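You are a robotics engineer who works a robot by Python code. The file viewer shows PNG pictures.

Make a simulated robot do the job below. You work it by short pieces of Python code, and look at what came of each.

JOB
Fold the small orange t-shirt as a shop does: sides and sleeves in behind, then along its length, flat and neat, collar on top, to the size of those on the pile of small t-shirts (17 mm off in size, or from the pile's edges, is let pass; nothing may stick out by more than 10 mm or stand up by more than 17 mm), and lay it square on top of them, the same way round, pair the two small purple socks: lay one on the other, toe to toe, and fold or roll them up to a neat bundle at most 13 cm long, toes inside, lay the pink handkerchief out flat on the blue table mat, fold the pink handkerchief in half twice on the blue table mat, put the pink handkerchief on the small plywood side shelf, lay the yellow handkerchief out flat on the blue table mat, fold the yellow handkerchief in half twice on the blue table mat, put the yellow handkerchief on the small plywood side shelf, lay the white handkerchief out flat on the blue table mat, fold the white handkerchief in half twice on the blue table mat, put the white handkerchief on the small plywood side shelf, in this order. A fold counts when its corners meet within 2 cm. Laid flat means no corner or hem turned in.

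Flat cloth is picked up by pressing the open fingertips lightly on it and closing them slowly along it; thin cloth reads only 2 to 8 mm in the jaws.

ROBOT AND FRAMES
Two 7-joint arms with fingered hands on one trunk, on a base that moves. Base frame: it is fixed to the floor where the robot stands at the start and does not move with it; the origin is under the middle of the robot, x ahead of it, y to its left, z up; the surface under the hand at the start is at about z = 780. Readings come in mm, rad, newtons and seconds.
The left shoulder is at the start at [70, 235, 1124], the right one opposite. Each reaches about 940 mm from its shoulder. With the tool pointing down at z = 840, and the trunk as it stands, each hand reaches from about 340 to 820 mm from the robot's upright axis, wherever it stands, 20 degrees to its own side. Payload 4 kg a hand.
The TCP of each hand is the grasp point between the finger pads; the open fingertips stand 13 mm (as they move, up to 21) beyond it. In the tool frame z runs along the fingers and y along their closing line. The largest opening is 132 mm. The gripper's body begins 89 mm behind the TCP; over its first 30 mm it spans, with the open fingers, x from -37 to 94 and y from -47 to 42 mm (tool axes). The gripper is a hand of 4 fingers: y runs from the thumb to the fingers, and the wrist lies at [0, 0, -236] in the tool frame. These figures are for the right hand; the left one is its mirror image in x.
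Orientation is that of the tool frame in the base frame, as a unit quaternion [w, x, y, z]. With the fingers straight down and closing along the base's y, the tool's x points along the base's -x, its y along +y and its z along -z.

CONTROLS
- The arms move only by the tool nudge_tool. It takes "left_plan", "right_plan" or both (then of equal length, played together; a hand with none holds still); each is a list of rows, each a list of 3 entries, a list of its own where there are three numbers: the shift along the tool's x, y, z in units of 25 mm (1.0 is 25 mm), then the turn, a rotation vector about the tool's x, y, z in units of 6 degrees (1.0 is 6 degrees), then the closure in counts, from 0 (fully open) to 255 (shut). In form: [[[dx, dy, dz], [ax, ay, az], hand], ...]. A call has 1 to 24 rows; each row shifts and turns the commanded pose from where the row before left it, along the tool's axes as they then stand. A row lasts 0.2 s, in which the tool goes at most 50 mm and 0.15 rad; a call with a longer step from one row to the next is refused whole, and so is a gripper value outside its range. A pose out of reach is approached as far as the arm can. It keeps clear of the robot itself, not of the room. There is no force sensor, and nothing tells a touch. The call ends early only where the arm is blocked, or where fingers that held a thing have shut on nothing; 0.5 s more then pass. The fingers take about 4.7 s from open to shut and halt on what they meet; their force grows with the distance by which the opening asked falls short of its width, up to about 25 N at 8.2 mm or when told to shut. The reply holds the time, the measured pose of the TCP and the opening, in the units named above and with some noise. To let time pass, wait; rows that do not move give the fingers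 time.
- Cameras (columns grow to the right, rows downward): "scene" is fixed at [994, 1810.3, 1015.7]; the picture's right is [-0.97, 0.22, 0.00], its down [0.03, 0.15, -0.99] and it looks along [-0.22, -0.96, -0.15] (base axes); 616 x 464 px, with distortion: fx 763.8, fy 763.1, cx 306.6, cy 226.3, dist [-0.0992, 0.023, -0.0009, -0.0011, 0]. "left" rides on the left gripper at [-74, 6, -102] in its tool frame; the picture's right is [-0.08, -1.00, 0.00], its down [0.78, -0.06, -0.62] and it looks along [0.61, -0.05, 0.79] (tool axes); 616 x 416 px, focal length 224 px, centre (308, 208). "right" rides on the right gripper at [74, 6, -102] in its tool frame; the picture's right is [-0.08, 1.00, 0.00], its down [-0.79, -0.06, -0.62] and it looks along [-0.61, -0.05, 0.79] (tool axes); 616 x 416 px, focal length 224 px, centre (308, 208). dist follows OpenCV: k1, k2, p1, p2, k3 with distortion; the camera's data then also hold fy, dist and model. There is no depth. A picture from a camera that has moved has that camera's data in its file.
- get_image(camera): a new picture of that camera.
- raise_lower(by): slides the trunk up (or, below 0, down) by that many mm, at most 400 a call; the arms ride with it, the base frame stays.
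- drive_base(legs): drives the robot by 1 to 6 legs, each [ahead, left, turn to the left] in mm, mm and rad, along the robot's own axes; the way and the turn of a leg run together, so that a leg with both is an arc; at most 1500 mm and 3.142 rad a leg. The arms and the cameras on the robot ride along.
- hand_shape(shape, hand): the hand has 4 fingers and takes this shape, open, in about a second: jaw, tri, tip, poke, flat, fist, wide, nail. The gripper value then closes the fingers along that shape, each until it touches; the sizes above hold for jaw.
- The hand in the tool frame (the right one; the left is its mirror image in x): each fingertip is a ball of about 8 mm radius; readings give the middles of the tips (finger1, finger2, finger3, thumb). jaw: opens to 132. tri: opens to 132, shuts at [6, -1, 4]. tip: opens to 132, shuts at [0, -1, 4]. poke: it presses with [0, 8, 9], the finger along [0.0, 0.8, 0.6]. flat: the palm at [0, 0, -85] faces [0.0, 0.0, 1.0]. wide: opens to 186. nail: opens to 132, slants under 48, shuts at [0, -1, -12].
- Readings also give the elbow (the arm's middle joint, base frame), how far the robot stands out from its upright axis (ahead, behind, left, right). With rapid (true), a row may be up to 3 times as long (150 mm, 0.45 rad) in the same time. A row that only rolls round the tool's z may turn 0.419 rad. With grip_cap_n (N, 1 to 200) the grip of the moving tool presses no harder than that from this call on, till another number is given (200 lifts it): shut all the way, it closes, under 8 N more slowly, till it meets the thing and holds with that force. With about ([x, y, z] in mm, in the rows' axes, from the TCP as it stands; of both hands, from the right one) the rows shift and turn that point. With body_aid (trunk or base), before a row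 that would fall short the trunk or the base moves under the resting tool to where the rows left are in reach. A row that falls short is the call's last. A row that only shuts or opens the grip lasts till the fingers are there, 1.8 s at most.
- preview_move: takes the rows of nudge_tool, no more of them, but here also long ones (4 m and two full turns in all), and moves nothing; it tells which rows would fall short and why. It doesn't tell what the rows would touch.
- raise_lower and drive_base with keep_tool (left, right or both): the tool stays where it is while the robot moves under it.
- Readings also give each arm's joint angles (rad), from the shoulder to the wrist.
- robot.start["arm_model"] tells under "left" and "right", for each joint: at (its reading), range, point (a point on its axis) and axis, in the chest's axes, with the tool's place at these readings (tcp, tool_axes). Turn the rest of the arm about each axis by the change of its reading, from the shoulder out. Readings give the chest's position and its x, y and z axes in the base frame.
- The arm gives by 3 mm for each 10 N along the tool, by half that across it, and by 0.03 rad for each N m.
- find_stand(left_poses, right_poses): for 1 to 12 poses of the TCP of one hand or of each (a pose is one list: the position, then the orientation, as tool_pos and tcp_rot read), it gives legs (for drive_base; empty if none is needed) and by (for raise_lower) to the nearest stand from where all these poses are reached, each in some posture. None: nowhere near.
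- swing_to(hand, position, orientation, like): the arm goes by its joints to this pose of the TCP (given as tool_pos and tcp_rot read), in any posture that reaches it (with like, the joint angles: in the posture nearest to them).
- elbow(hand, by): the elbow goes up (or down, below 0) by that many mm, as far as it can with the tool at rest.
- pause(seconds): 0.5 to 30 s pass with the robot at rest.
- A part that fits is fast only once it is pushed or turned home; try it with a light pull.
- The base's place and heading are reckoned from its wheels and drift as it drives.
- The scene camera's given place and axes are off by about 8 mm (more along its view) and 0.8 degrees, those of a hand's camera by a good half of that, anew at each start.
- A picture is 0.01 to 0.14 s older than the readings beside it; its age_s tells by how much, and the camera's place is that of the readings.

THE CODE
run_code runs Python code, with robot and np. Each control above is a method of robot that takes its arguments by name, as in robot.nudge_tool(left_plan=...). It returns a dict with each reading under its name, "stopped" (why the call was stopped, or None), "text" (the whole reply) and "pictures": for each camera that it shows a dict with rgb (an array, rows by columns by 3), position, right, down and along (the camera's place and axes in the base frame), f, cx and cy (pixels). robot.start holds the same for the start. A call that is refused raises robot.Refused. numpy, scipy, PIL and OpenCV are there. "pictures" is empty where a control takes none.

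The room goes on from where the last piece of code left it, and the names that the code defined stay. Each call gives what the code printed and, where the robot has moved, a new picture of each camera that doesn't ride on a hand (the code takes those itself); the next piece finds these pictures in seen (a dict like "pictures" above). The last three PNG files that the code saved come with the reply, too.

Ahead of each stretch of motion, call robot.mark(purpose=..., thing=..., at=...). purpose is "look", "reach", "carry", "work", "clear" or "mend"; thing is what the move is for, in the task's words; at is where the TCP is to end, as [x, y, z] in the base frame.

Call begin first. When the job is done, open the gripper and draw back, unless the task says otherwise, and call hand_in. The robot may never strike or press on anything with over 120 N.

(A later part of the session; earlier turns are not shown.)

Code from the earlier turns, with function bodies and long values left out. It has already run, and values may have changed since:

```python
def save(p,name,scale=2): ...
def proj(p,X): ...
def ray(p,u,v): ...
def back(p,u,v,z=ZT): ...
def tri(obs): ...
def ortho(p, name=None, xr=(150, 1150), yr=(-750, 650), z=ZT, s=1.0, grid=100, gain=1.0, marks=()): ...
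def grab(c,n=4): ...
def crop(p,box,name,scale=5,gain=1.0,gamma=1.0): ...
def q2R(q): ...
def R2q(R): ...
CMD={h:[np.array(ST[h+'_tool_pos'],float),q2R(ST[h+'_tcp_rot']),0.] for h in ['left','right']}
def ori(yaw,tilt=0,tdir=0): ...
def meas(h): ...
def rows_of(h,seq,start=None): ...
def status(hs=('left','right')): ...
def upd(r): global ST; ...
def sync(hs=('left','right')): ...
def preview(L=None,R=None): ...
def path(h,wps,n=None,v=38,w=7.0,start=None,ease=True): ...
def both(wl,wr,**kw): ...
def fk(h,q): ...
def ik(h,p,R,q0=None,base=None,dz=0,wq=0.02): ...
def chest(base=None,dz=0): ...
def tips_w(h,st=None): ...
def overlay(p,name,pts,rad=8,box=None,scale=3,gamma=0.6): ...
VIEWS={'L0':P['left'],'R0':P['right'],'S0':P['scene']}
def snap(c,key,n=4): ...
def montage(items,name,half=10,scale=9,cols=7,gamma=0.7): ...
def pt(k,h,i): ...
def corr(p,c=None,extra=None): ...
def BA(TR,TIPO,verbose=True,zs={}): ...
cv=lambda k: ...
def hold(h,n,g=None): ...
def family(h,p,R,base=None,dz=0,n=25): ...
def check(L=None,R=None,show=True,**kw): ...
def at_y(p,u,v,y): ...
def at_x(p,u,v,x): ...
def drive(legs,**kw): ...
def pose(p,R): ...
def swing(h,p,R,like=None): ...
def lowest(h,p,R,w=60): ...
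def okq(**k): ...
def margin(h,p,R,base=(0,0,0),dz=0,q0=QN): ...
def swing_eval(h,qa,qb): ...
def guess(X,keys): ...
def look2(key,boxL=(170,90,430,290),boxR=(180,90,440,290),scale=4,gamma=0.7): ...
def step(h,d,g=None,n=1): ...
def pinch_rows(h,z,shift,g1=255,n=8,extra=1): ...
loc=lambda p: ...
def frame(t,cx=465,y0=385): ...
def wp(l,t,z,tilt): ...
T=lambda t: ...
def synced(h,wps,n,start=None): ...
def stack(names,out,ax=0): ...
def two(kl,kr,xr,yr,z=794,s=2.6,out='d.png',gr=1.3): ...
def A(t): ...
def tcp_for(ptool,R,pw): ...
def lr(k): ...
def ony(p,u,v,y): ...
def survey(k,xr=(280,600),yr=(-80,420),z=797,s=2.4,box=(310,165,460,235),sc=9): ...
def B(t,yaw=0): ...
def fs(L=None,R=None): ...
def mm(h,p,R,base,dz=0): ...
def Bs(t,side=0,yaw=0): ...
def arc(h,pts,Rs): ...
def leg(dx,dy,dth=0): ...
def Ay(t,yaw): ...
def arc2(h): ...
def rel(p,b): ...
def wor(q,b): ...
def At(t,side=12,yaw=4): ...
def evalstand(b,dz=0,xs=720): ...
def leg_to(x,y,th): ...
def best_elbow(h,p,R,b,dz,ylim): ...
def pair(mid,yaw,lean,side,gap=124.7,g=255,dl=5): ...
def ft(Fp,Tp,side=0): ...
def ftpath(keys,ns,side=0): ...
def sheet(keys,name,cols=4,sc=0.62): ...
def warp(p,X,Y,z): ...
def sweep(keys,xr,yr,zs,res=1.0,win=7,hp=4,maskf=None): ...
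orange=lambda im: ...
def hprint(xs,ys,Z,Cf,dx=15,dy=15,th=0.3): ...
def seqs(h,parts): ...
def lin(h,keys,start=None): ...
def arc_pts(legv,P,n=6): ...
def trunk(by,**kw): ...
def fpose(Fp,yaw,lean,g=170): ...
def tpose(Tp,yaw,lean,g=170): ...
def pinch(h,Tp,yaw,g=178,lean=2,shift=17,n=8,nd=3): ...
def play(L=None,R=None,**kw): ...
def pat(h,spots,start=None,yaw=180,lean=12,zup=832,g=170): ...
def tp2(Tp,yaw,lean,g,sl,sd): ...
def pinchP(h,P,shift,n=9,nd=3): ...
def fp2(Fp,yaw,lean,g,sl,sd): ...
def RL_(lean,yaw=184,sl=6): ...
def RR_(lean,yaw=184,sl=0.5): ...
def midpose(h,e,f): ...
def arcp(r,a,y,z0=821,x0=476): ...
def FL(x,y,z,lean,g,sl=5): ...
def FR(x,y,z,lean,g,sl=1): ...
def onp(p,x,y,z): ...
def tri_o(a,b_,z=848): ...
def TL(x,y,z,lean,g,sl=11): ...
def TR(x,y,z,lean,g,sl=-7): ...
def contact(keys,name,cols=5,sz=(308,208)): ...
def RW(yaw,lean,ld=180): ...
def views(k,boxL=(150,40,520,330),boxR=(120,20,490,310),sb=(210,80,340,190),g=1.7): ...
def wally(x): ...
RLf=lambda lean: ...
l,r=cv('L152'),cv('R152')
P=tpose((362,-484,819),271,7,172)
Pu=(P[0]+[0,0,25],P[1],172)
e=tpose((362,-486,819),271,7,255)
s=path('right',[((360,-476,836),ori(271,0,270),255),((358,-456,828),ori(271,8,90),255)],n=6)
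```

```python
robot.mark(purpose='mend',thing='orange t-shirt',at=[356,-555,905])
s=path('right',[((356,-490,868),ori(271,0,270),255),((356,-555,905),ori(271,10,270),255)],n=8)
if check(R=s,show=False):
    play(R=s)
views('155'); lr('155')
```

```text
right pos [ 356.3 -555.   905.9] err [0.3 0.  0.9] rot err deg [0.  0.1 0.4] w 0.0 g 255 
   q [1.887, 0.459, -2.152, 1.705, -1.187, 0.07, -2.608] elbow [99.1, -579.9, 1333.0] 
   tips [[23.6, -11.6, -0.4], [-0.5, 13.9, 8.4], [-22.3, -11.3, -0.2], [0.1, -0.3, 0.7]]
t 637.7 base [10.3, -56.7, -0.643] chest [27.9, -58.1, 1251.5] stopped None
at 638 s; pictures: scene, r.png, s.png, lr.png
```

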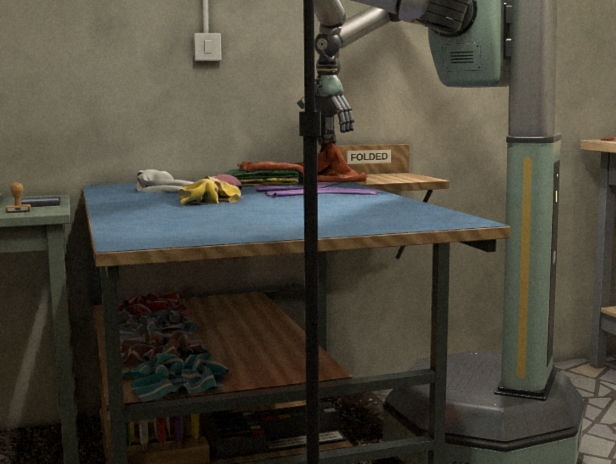

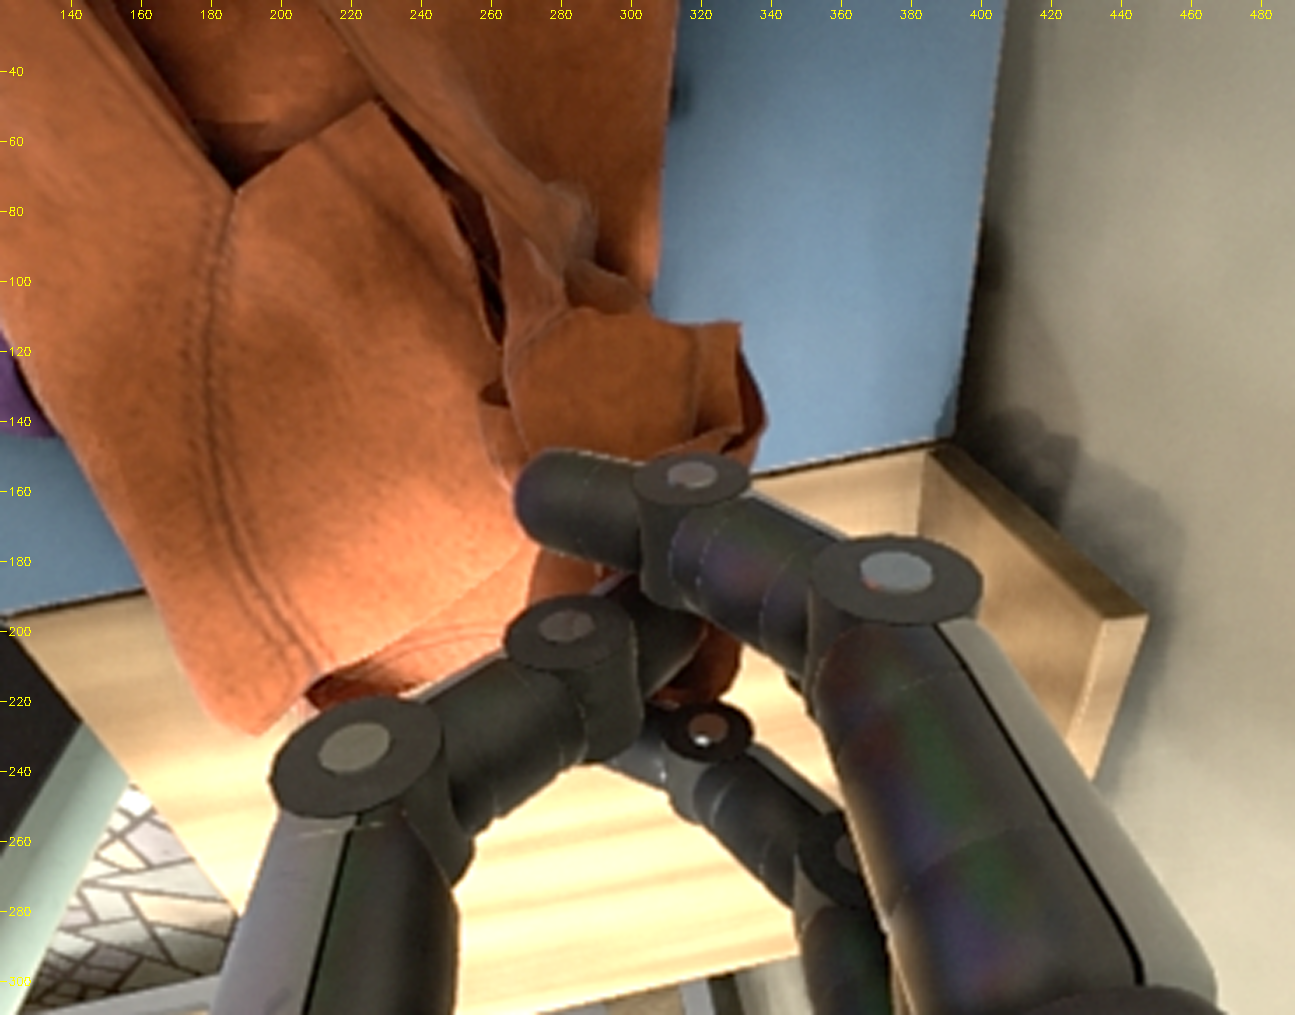

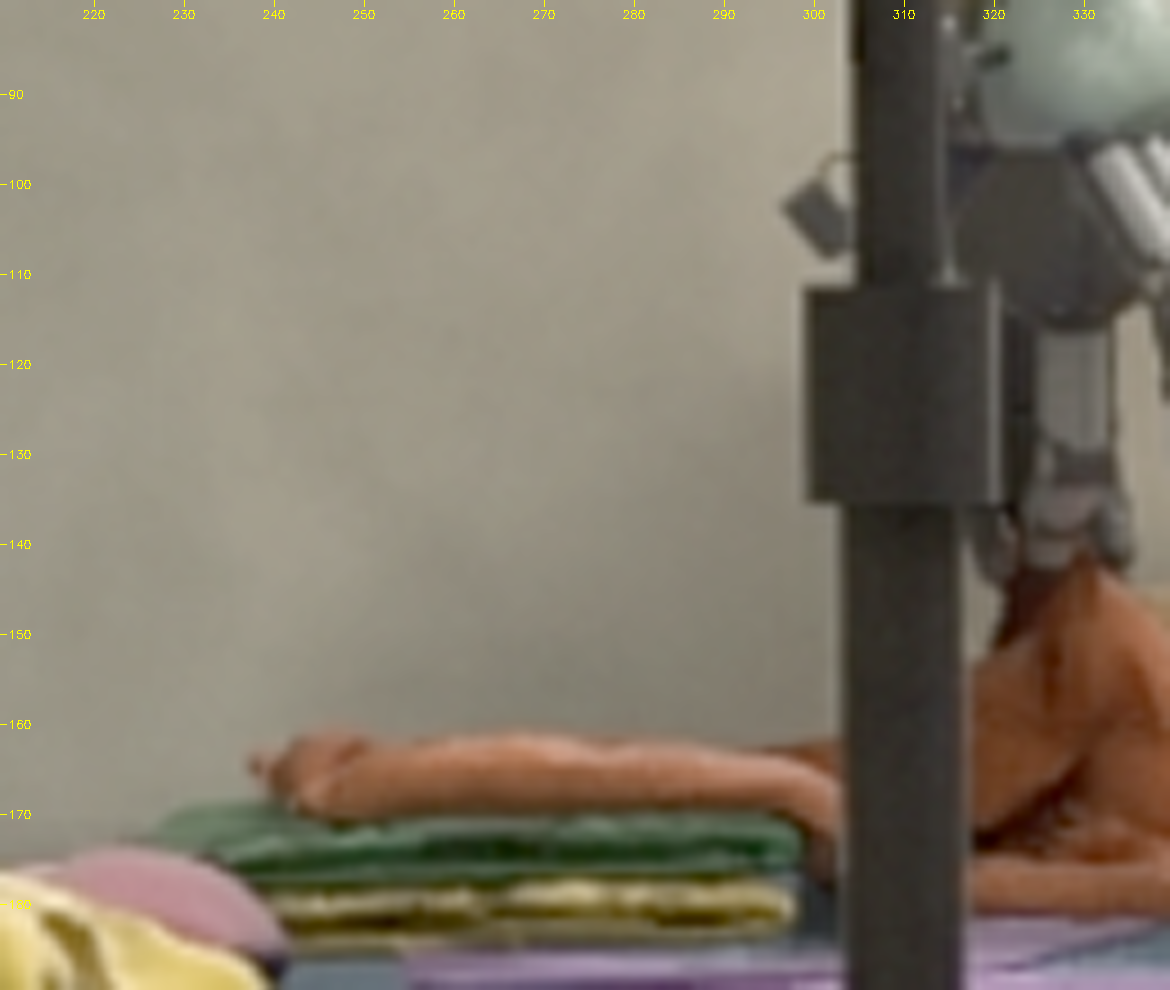

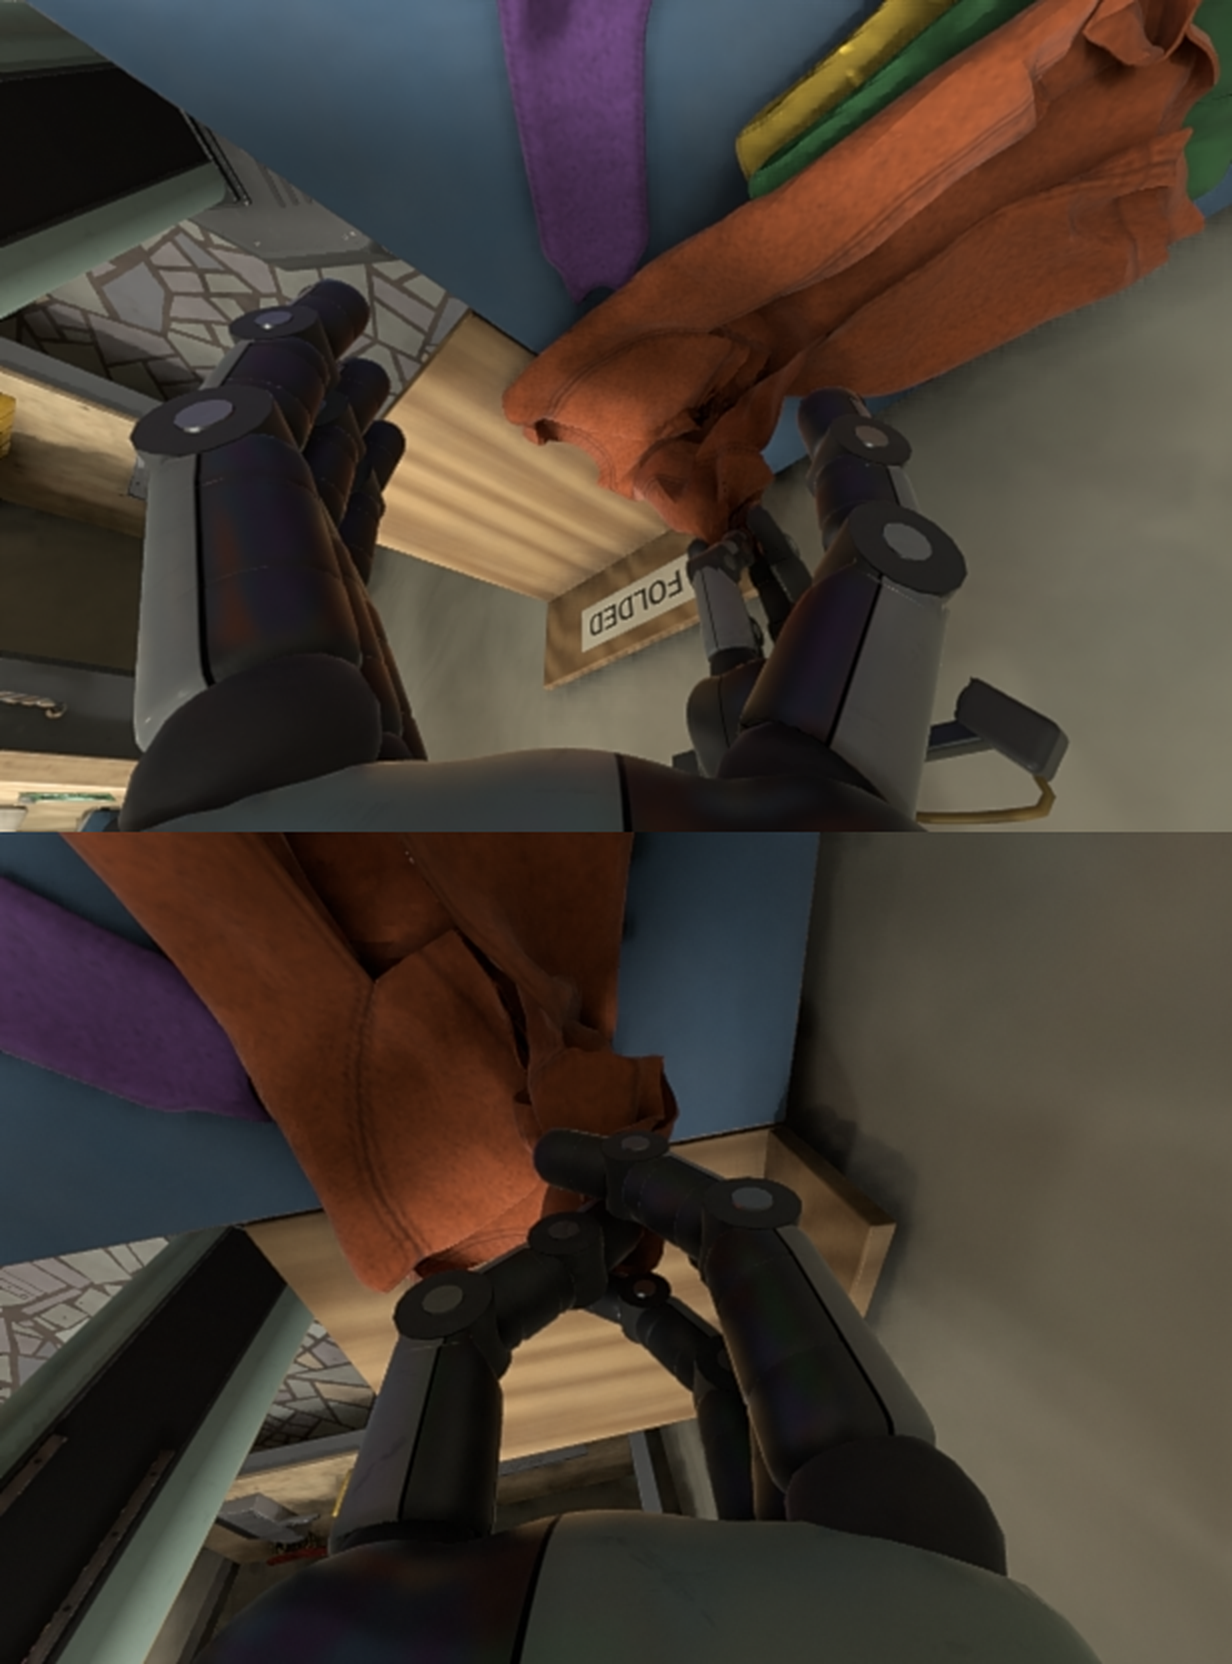

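```python
crop(VIEWS['L155'],(290,160,420,290),'l.png',scale=9,gain=2.0,gamma=0.8)
crop(VIEWS['S155'],(300,125,380,190),'s.png',scale=14,gamma=0.6)
crop(VIEWS['R155'],(240,60,360,230),'r.png',scale=7,gain=2.2,gamma=0.8)
```

```text
at 638 s; pictures: l.png, s.png, r.png
```

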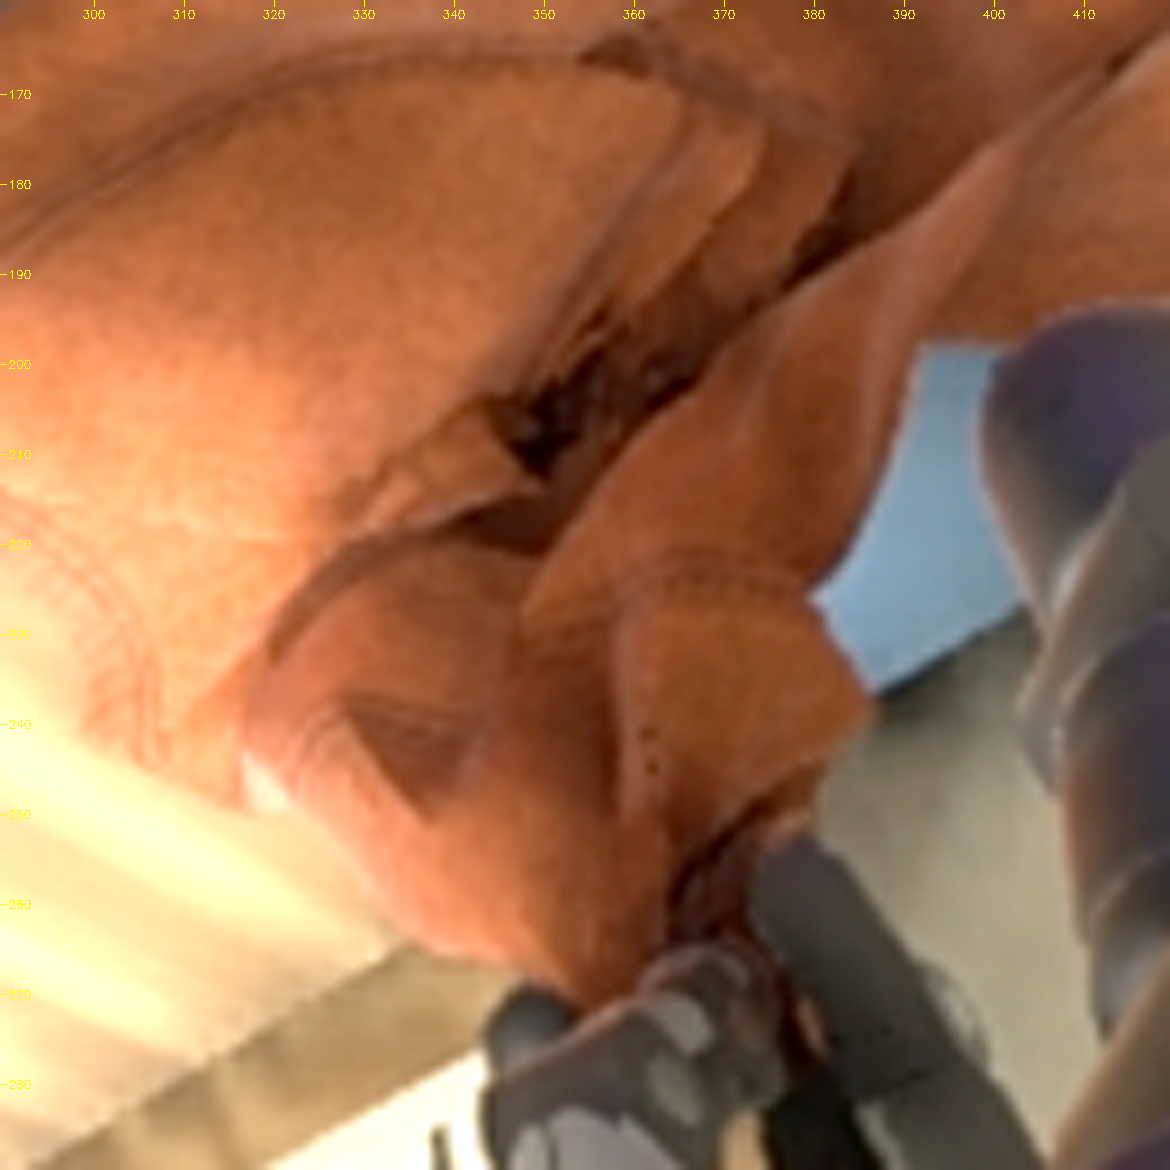

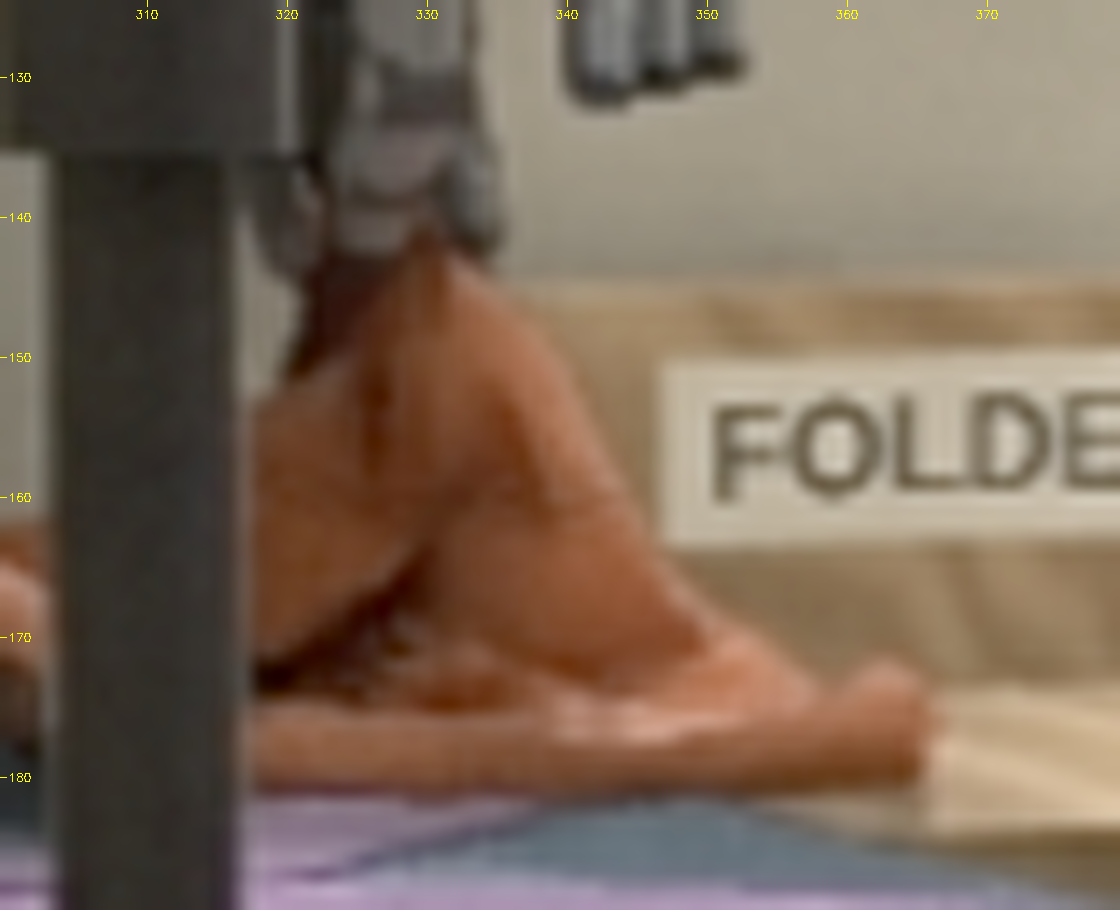

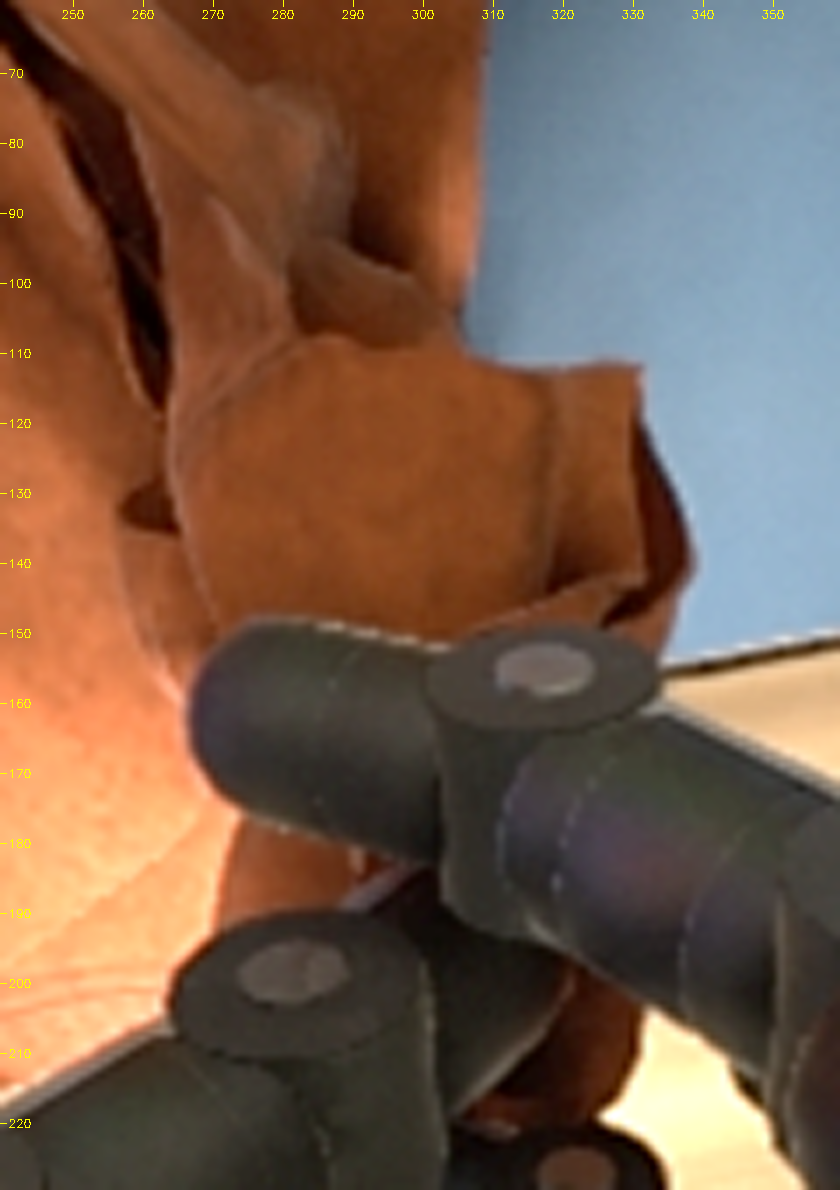

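```python
robot.mark(purpose='mend',thing='orange t-shirt',at=[366,-566,832])
s=path('right',[((364,-610,885),ori(272,22,270),255),((368,-636,855),ori(272,32,270),255),((368,-600,850),ori(272,20,270),255),((366,-566,834),ori(271,8,270),255)],n=16)
if check(R=s,show=False):
    play(R=s)
views('156'); two('L156','R156',(200,560),(-680,-380),z=802,s=2.6); lr('156')
```

```text
right pos [ 366.6 -565.4  834.8] err [0.6 0.6 0.8] rot err deg [-0.3 -0.1  0.2] w 0.0 g 255 
   q [1.74, 0.424, -2.19, 1.555, -1.079, 0.031, -2.688] elbow [116.0, -579.1, 1287.1] 
   tips [[23.6, -11.6, -0.4], [0.2, 14.7, 9.0], [-23.5, -11.3, -2.3], [-0.1, 0.4, 1.5]]
t 641.9 base [10.3, -56.7, -0.643] chest [28.1, -58.2, 1251.5] stopped None
at 642 s; pictures: scene, _b.png, d.png, lr.png
```

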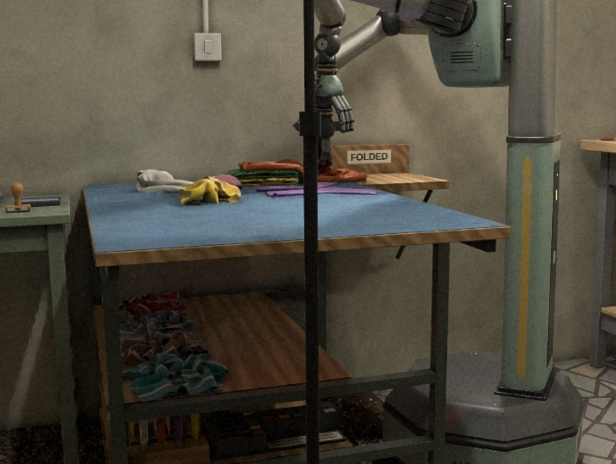

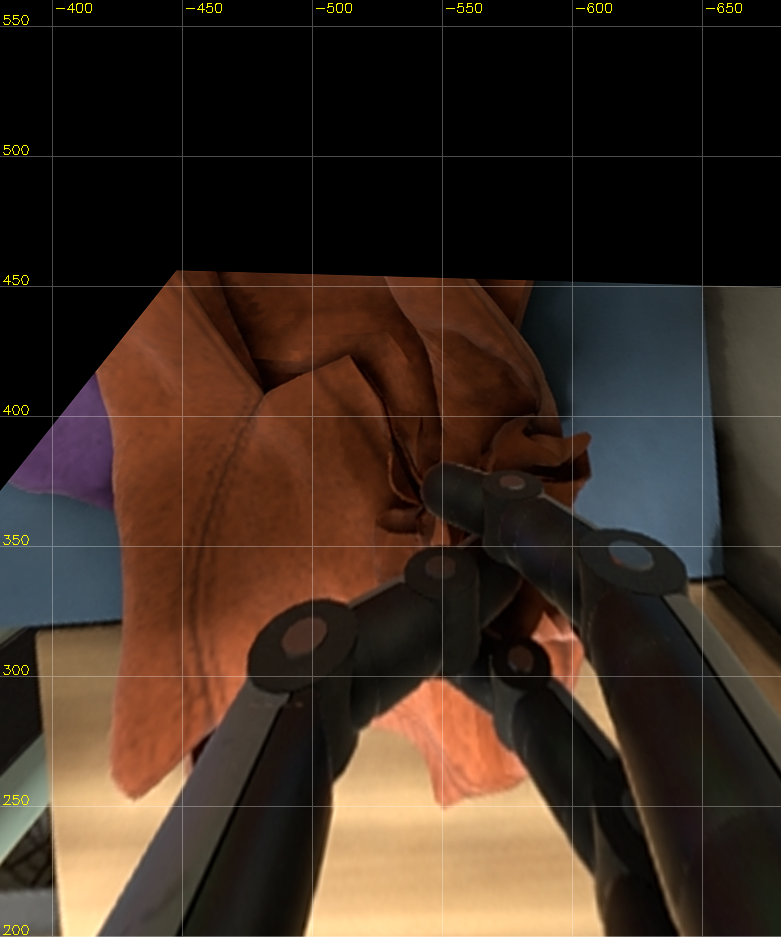

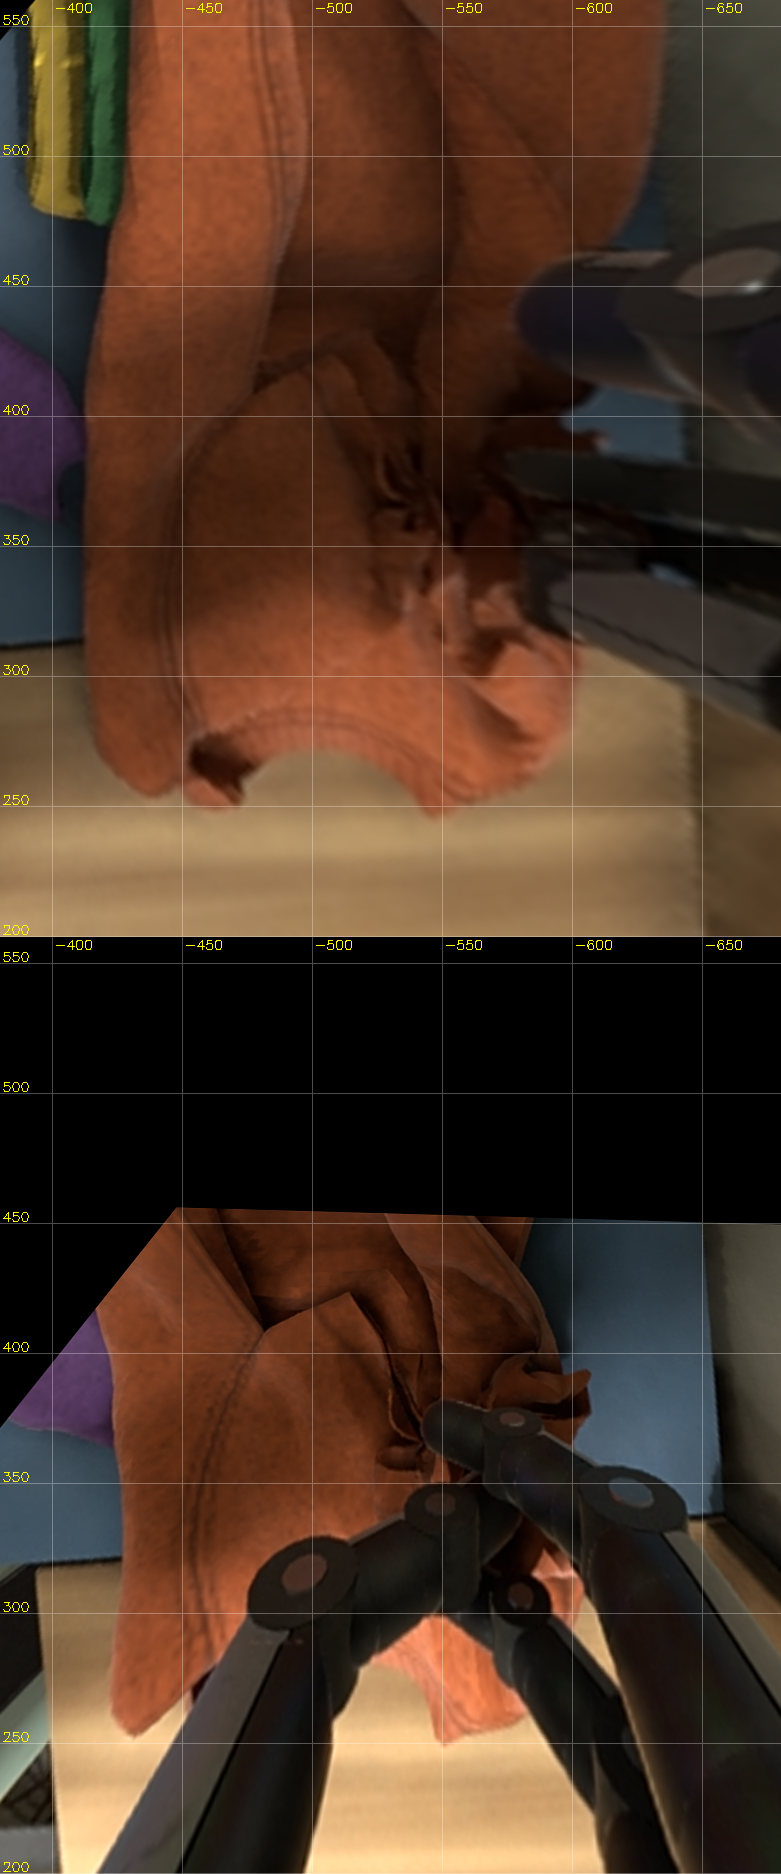

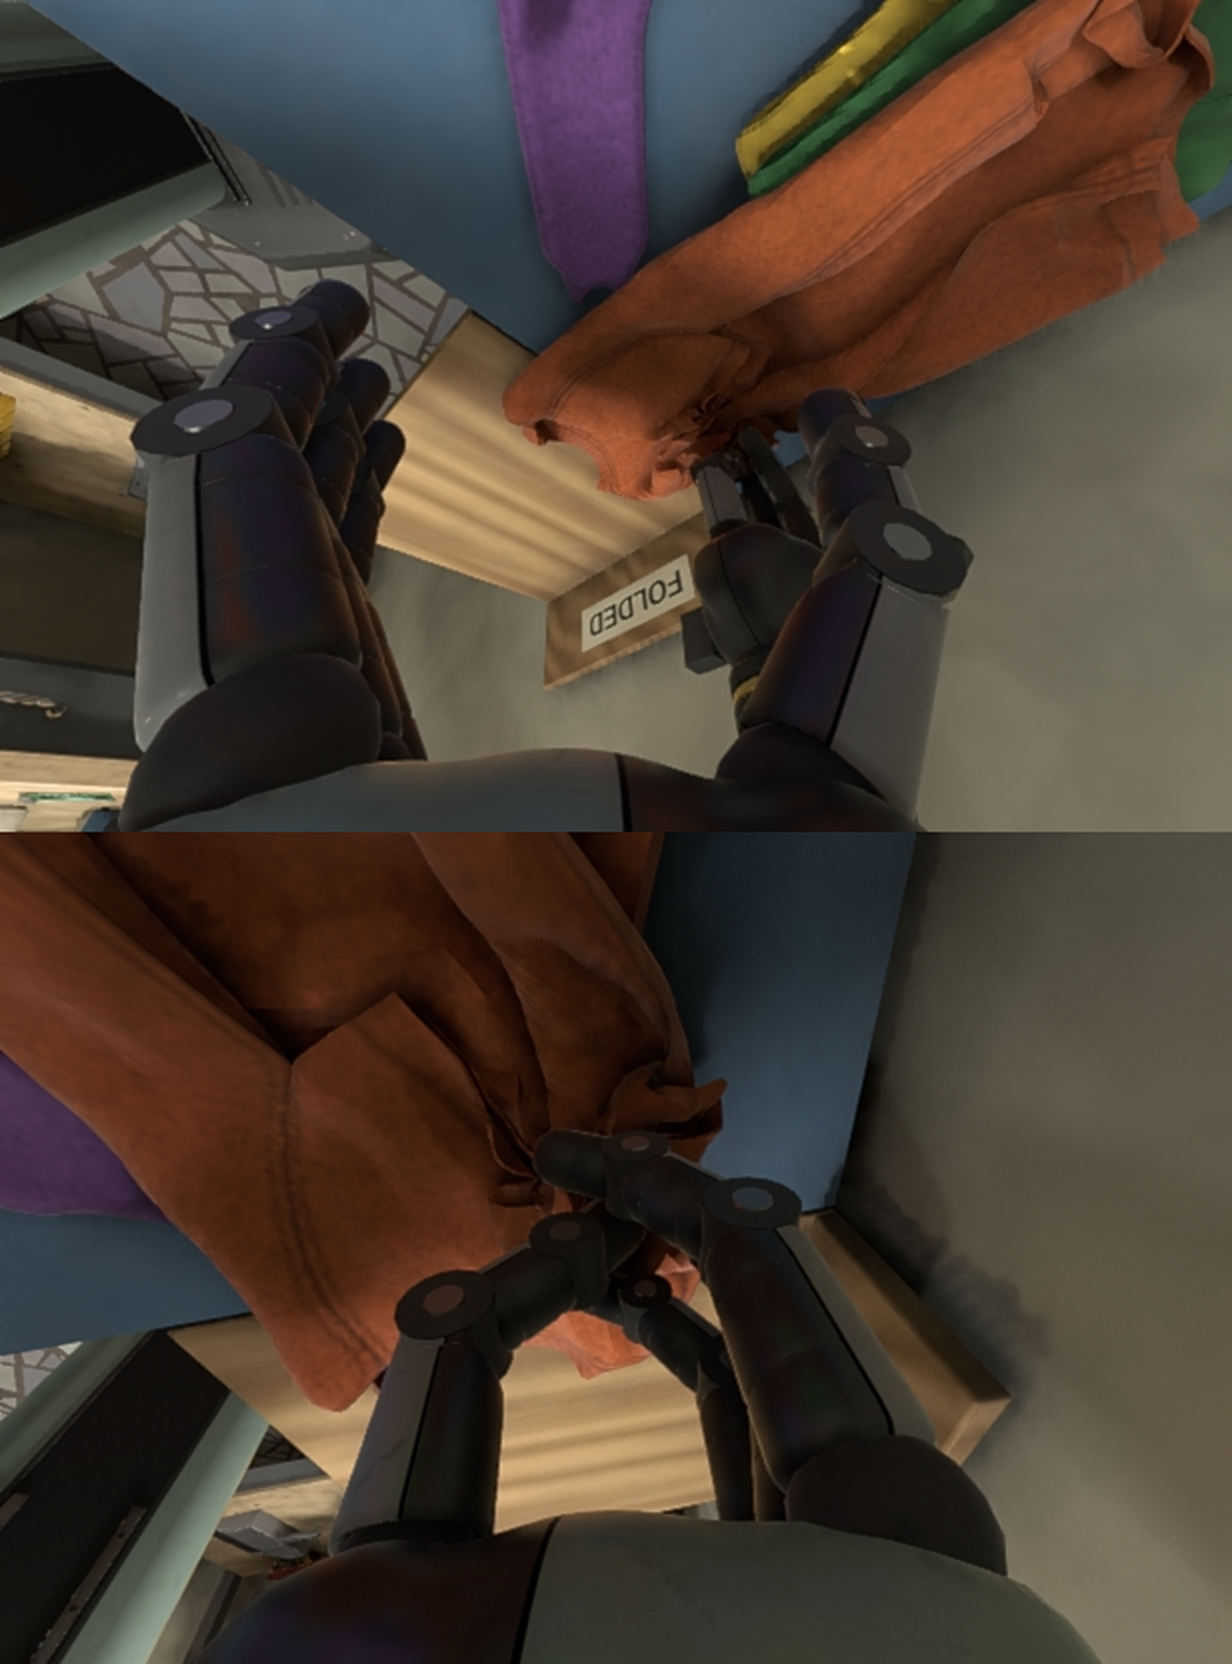

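```python
robot.mark(purpose='clear',thing='orange t-shirt',at=[372,-570,890])
p,R,g=CMD['right']
p1=p+[0,8,0]
Rr=[(p1,R,255),(p1,R,195)]+lin('right',[(p1+[0,6,12],R,175,2),((372,-570,890),ori(271,6,270),130,5)],start=(p1,R,195))
if check(R=Rr,show=False):
    play(R=Rr)
views('157'); two('L157','R157',(200,560),(-680,-380),z=808,s=2.6)
crop(VIEWS['R157'],(200,50,400,240),'r.png',scale=6,gain=2.4,gamma=0.8)
crop(VIEWS['L157'],(290,150,420,270),'l.png',scale=9,gain=2.0,gamma=0.8)
```

```text
right pos [ 372.1 -569.5  891.6] err [0.1 0.5 1.6] rot err deg [-0.2 -0.   0.2] w 62.3 g 130.0 
   q [1.845, 0.449, -2.168, 1.574, -1.134, 0.143, -2.709] elbow [105.1, -579.9, 1320.9] 
   tips [[23.6, 39.4, 4.7], [-0.2, 39.6, 4.9], [-23.0, 38.9, 5.0], [-0.2, -40.9, 3.6]]
t 644.8 base [10.3, -56.7, -0.643] chest [27.8, -58.7, 1251.9] stopped None
at 645 s; pictures: scene, d.png, r.png, l.png
```

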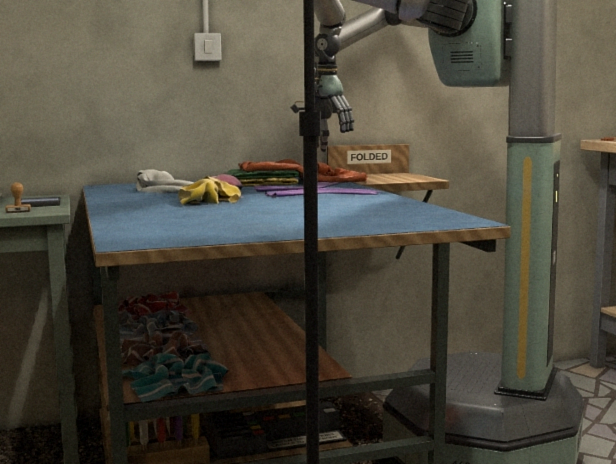

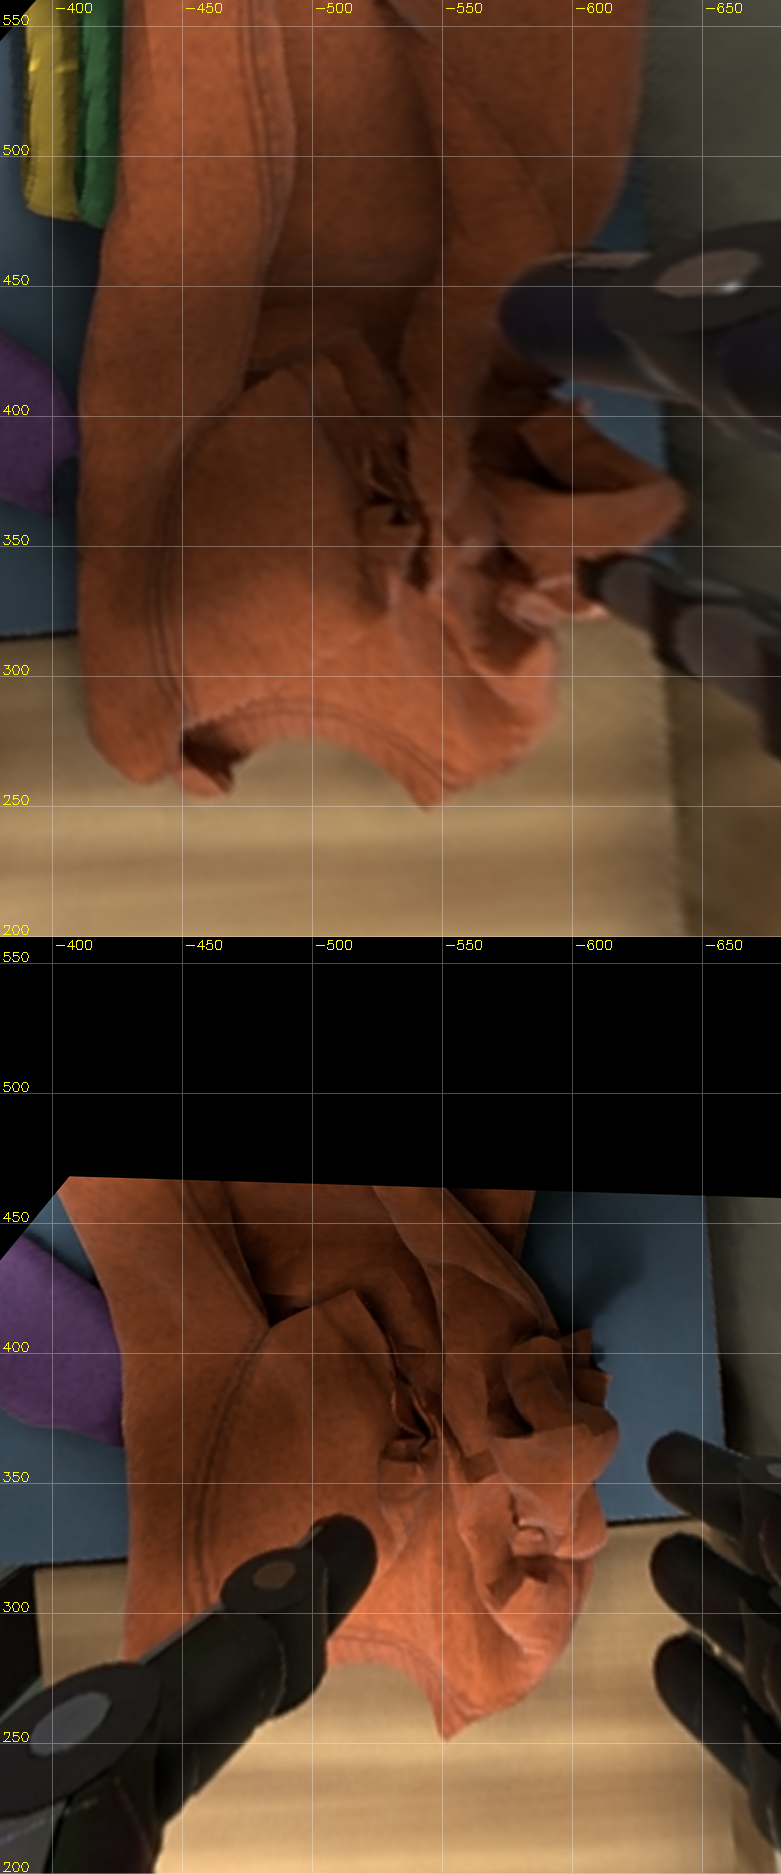

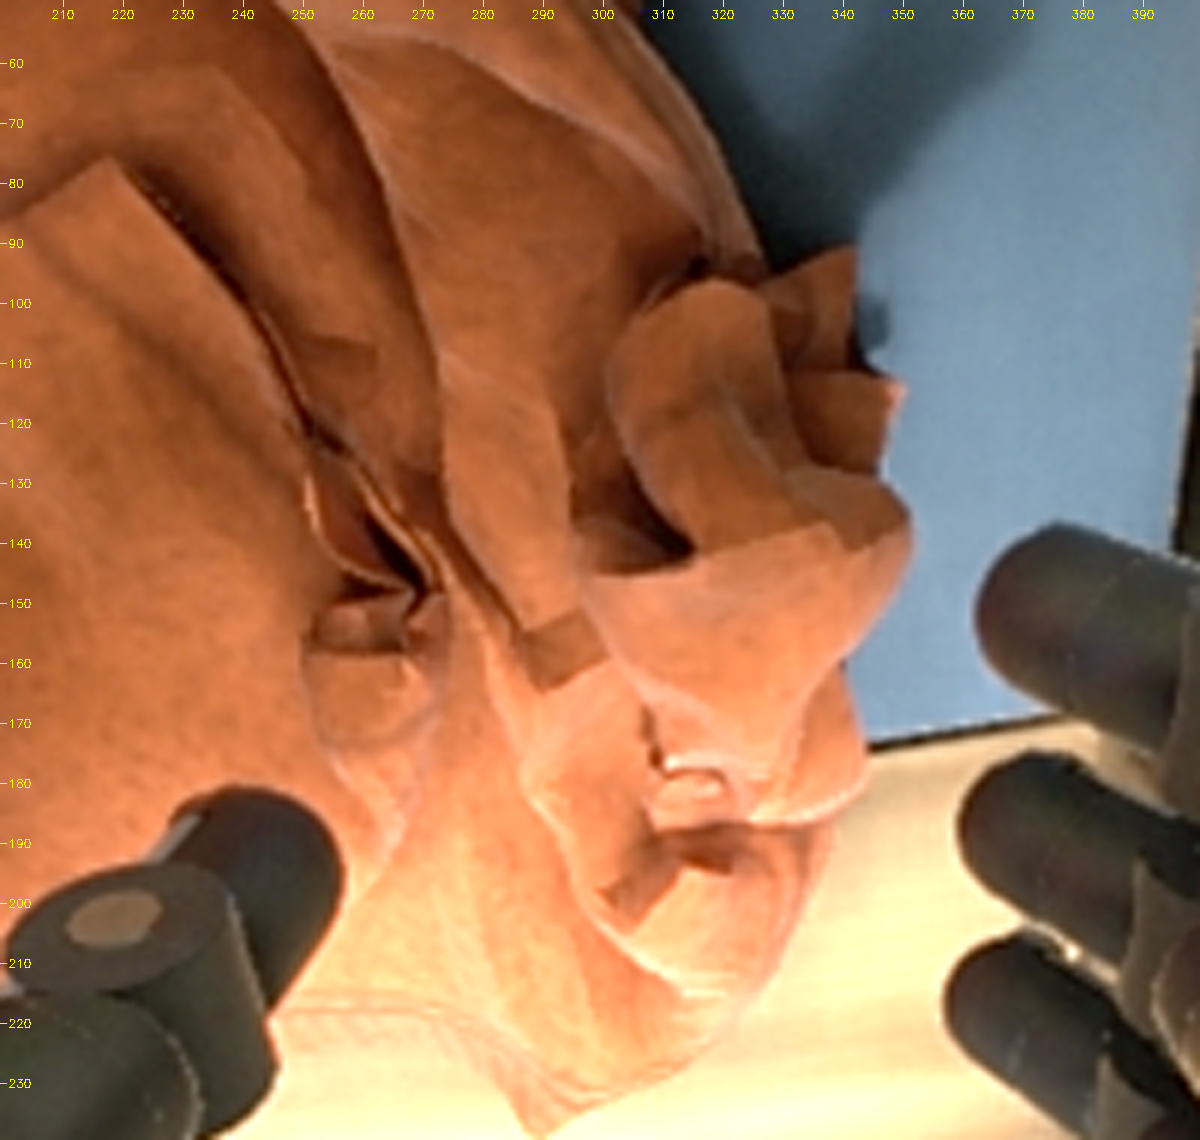

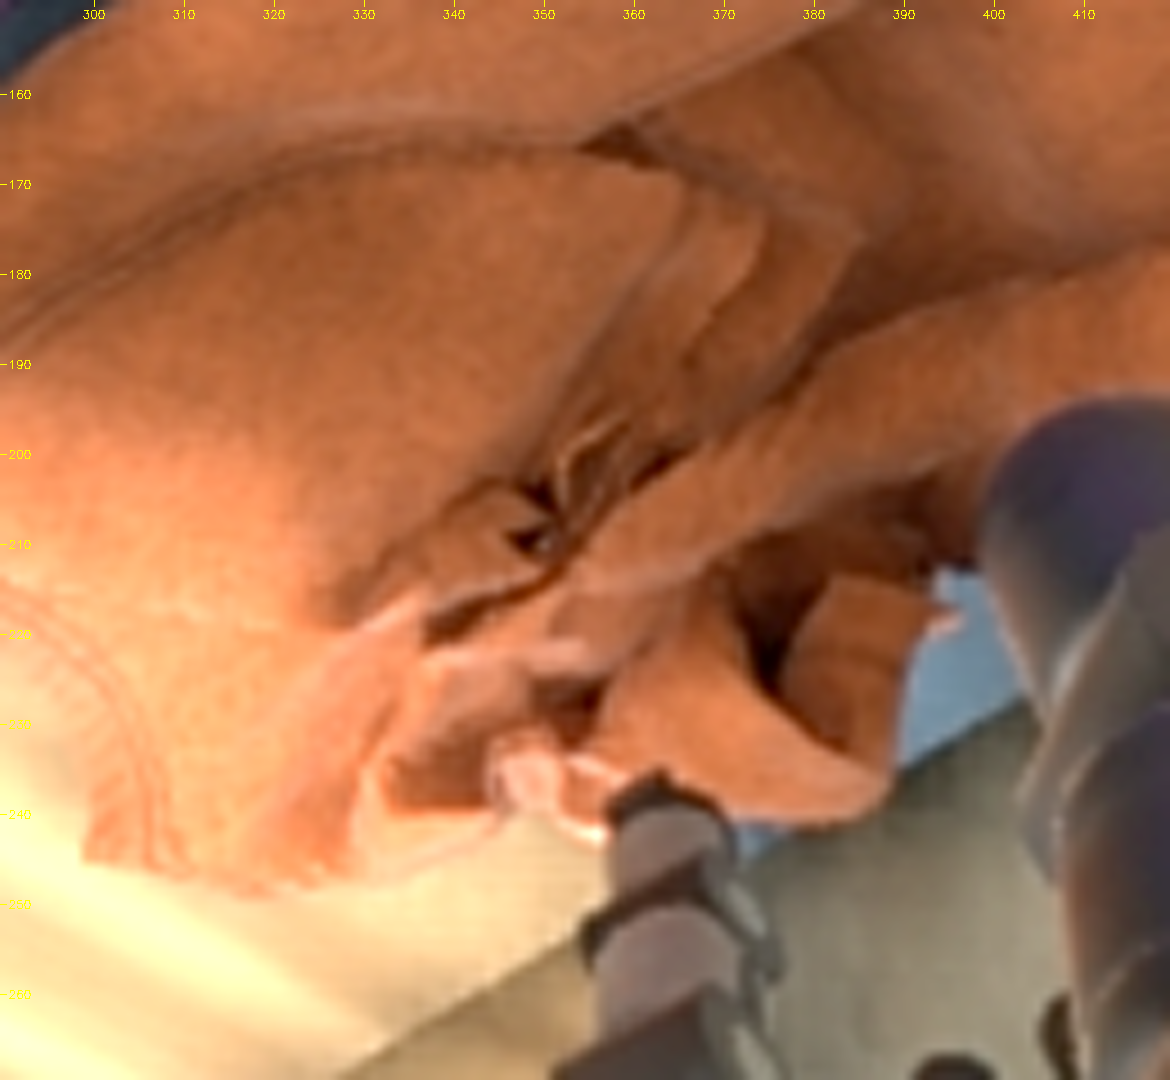

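```python
l,r=cv('L157'),cv('R157')
for nm,a,b in [('hem tip',(396.5,218.5),(350,114)),('peak',(389,236),(351,138)),('near loop',(357,243),(343,180)),('far hump',(383,214),(318,97)),('neck R',(299,245),(289,238)),('left sleeve tip',(351,211),(272,149))]:
    print(nm,tri([(l,)+a,(r,)+b]))
for uv in [(342,91),(350,114),(346,128),(343,178)]:
    print(uv,[np.round(back(r,*uv,z),0) for z in (795,805,815)])
crop(VIEWS['R157'],(290,80,370,200),'r.png',scale=10,gain=2.4,gamma=0.8)
```

```text
hem tip (array([ 398.2, -614.5,  804.2]), [array([-3.3,  3.3]), array([-0.9, -9.8])])
peak (array([ 381.5, -610.5,  829.5]), [array([-0.9,  1. ]), array([-0.3, -2.7])])
near loop (array([ 326.7, -612.7,  808. ]), [array([ 0.3, -0.4]), array([0.1, 0.9])])
far hump (array([ 398.9, -589.1,  799.8]), [array([ 2.7, -2. ]), array([0.1, 7.1])])
neck R (array([ 243.2, -550.6,  798.8]), [array([ 0.3, -0.6]), array([0.2, 1. ])])
left sleeve tip (array([ 361.2, -545.8,  800. ]), [array([ 0.8, -0.9]), array([0.3, 2.2])])
(342, 91) [array([ 407., -610.,  795.]), array([ 409., -608.,  805.]), array([ 411., -605.,  815.])]
(350, 114) [array([ 388., -618.,  795.]), array([ 391., -616.,  805.]), array([ 393., -613.,  815.])]
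(346, 128) [array([ 375., -616.,  795.]), array([ 379., -613.,  805.]), array([ 382., -610.,  815.])]
(343, 178) [array([ 322., -616.,  795.]), array([ 328., -613.,  805.]), array([ 334., -610.,  815.])]
at 645 s; pictures: r.png
```

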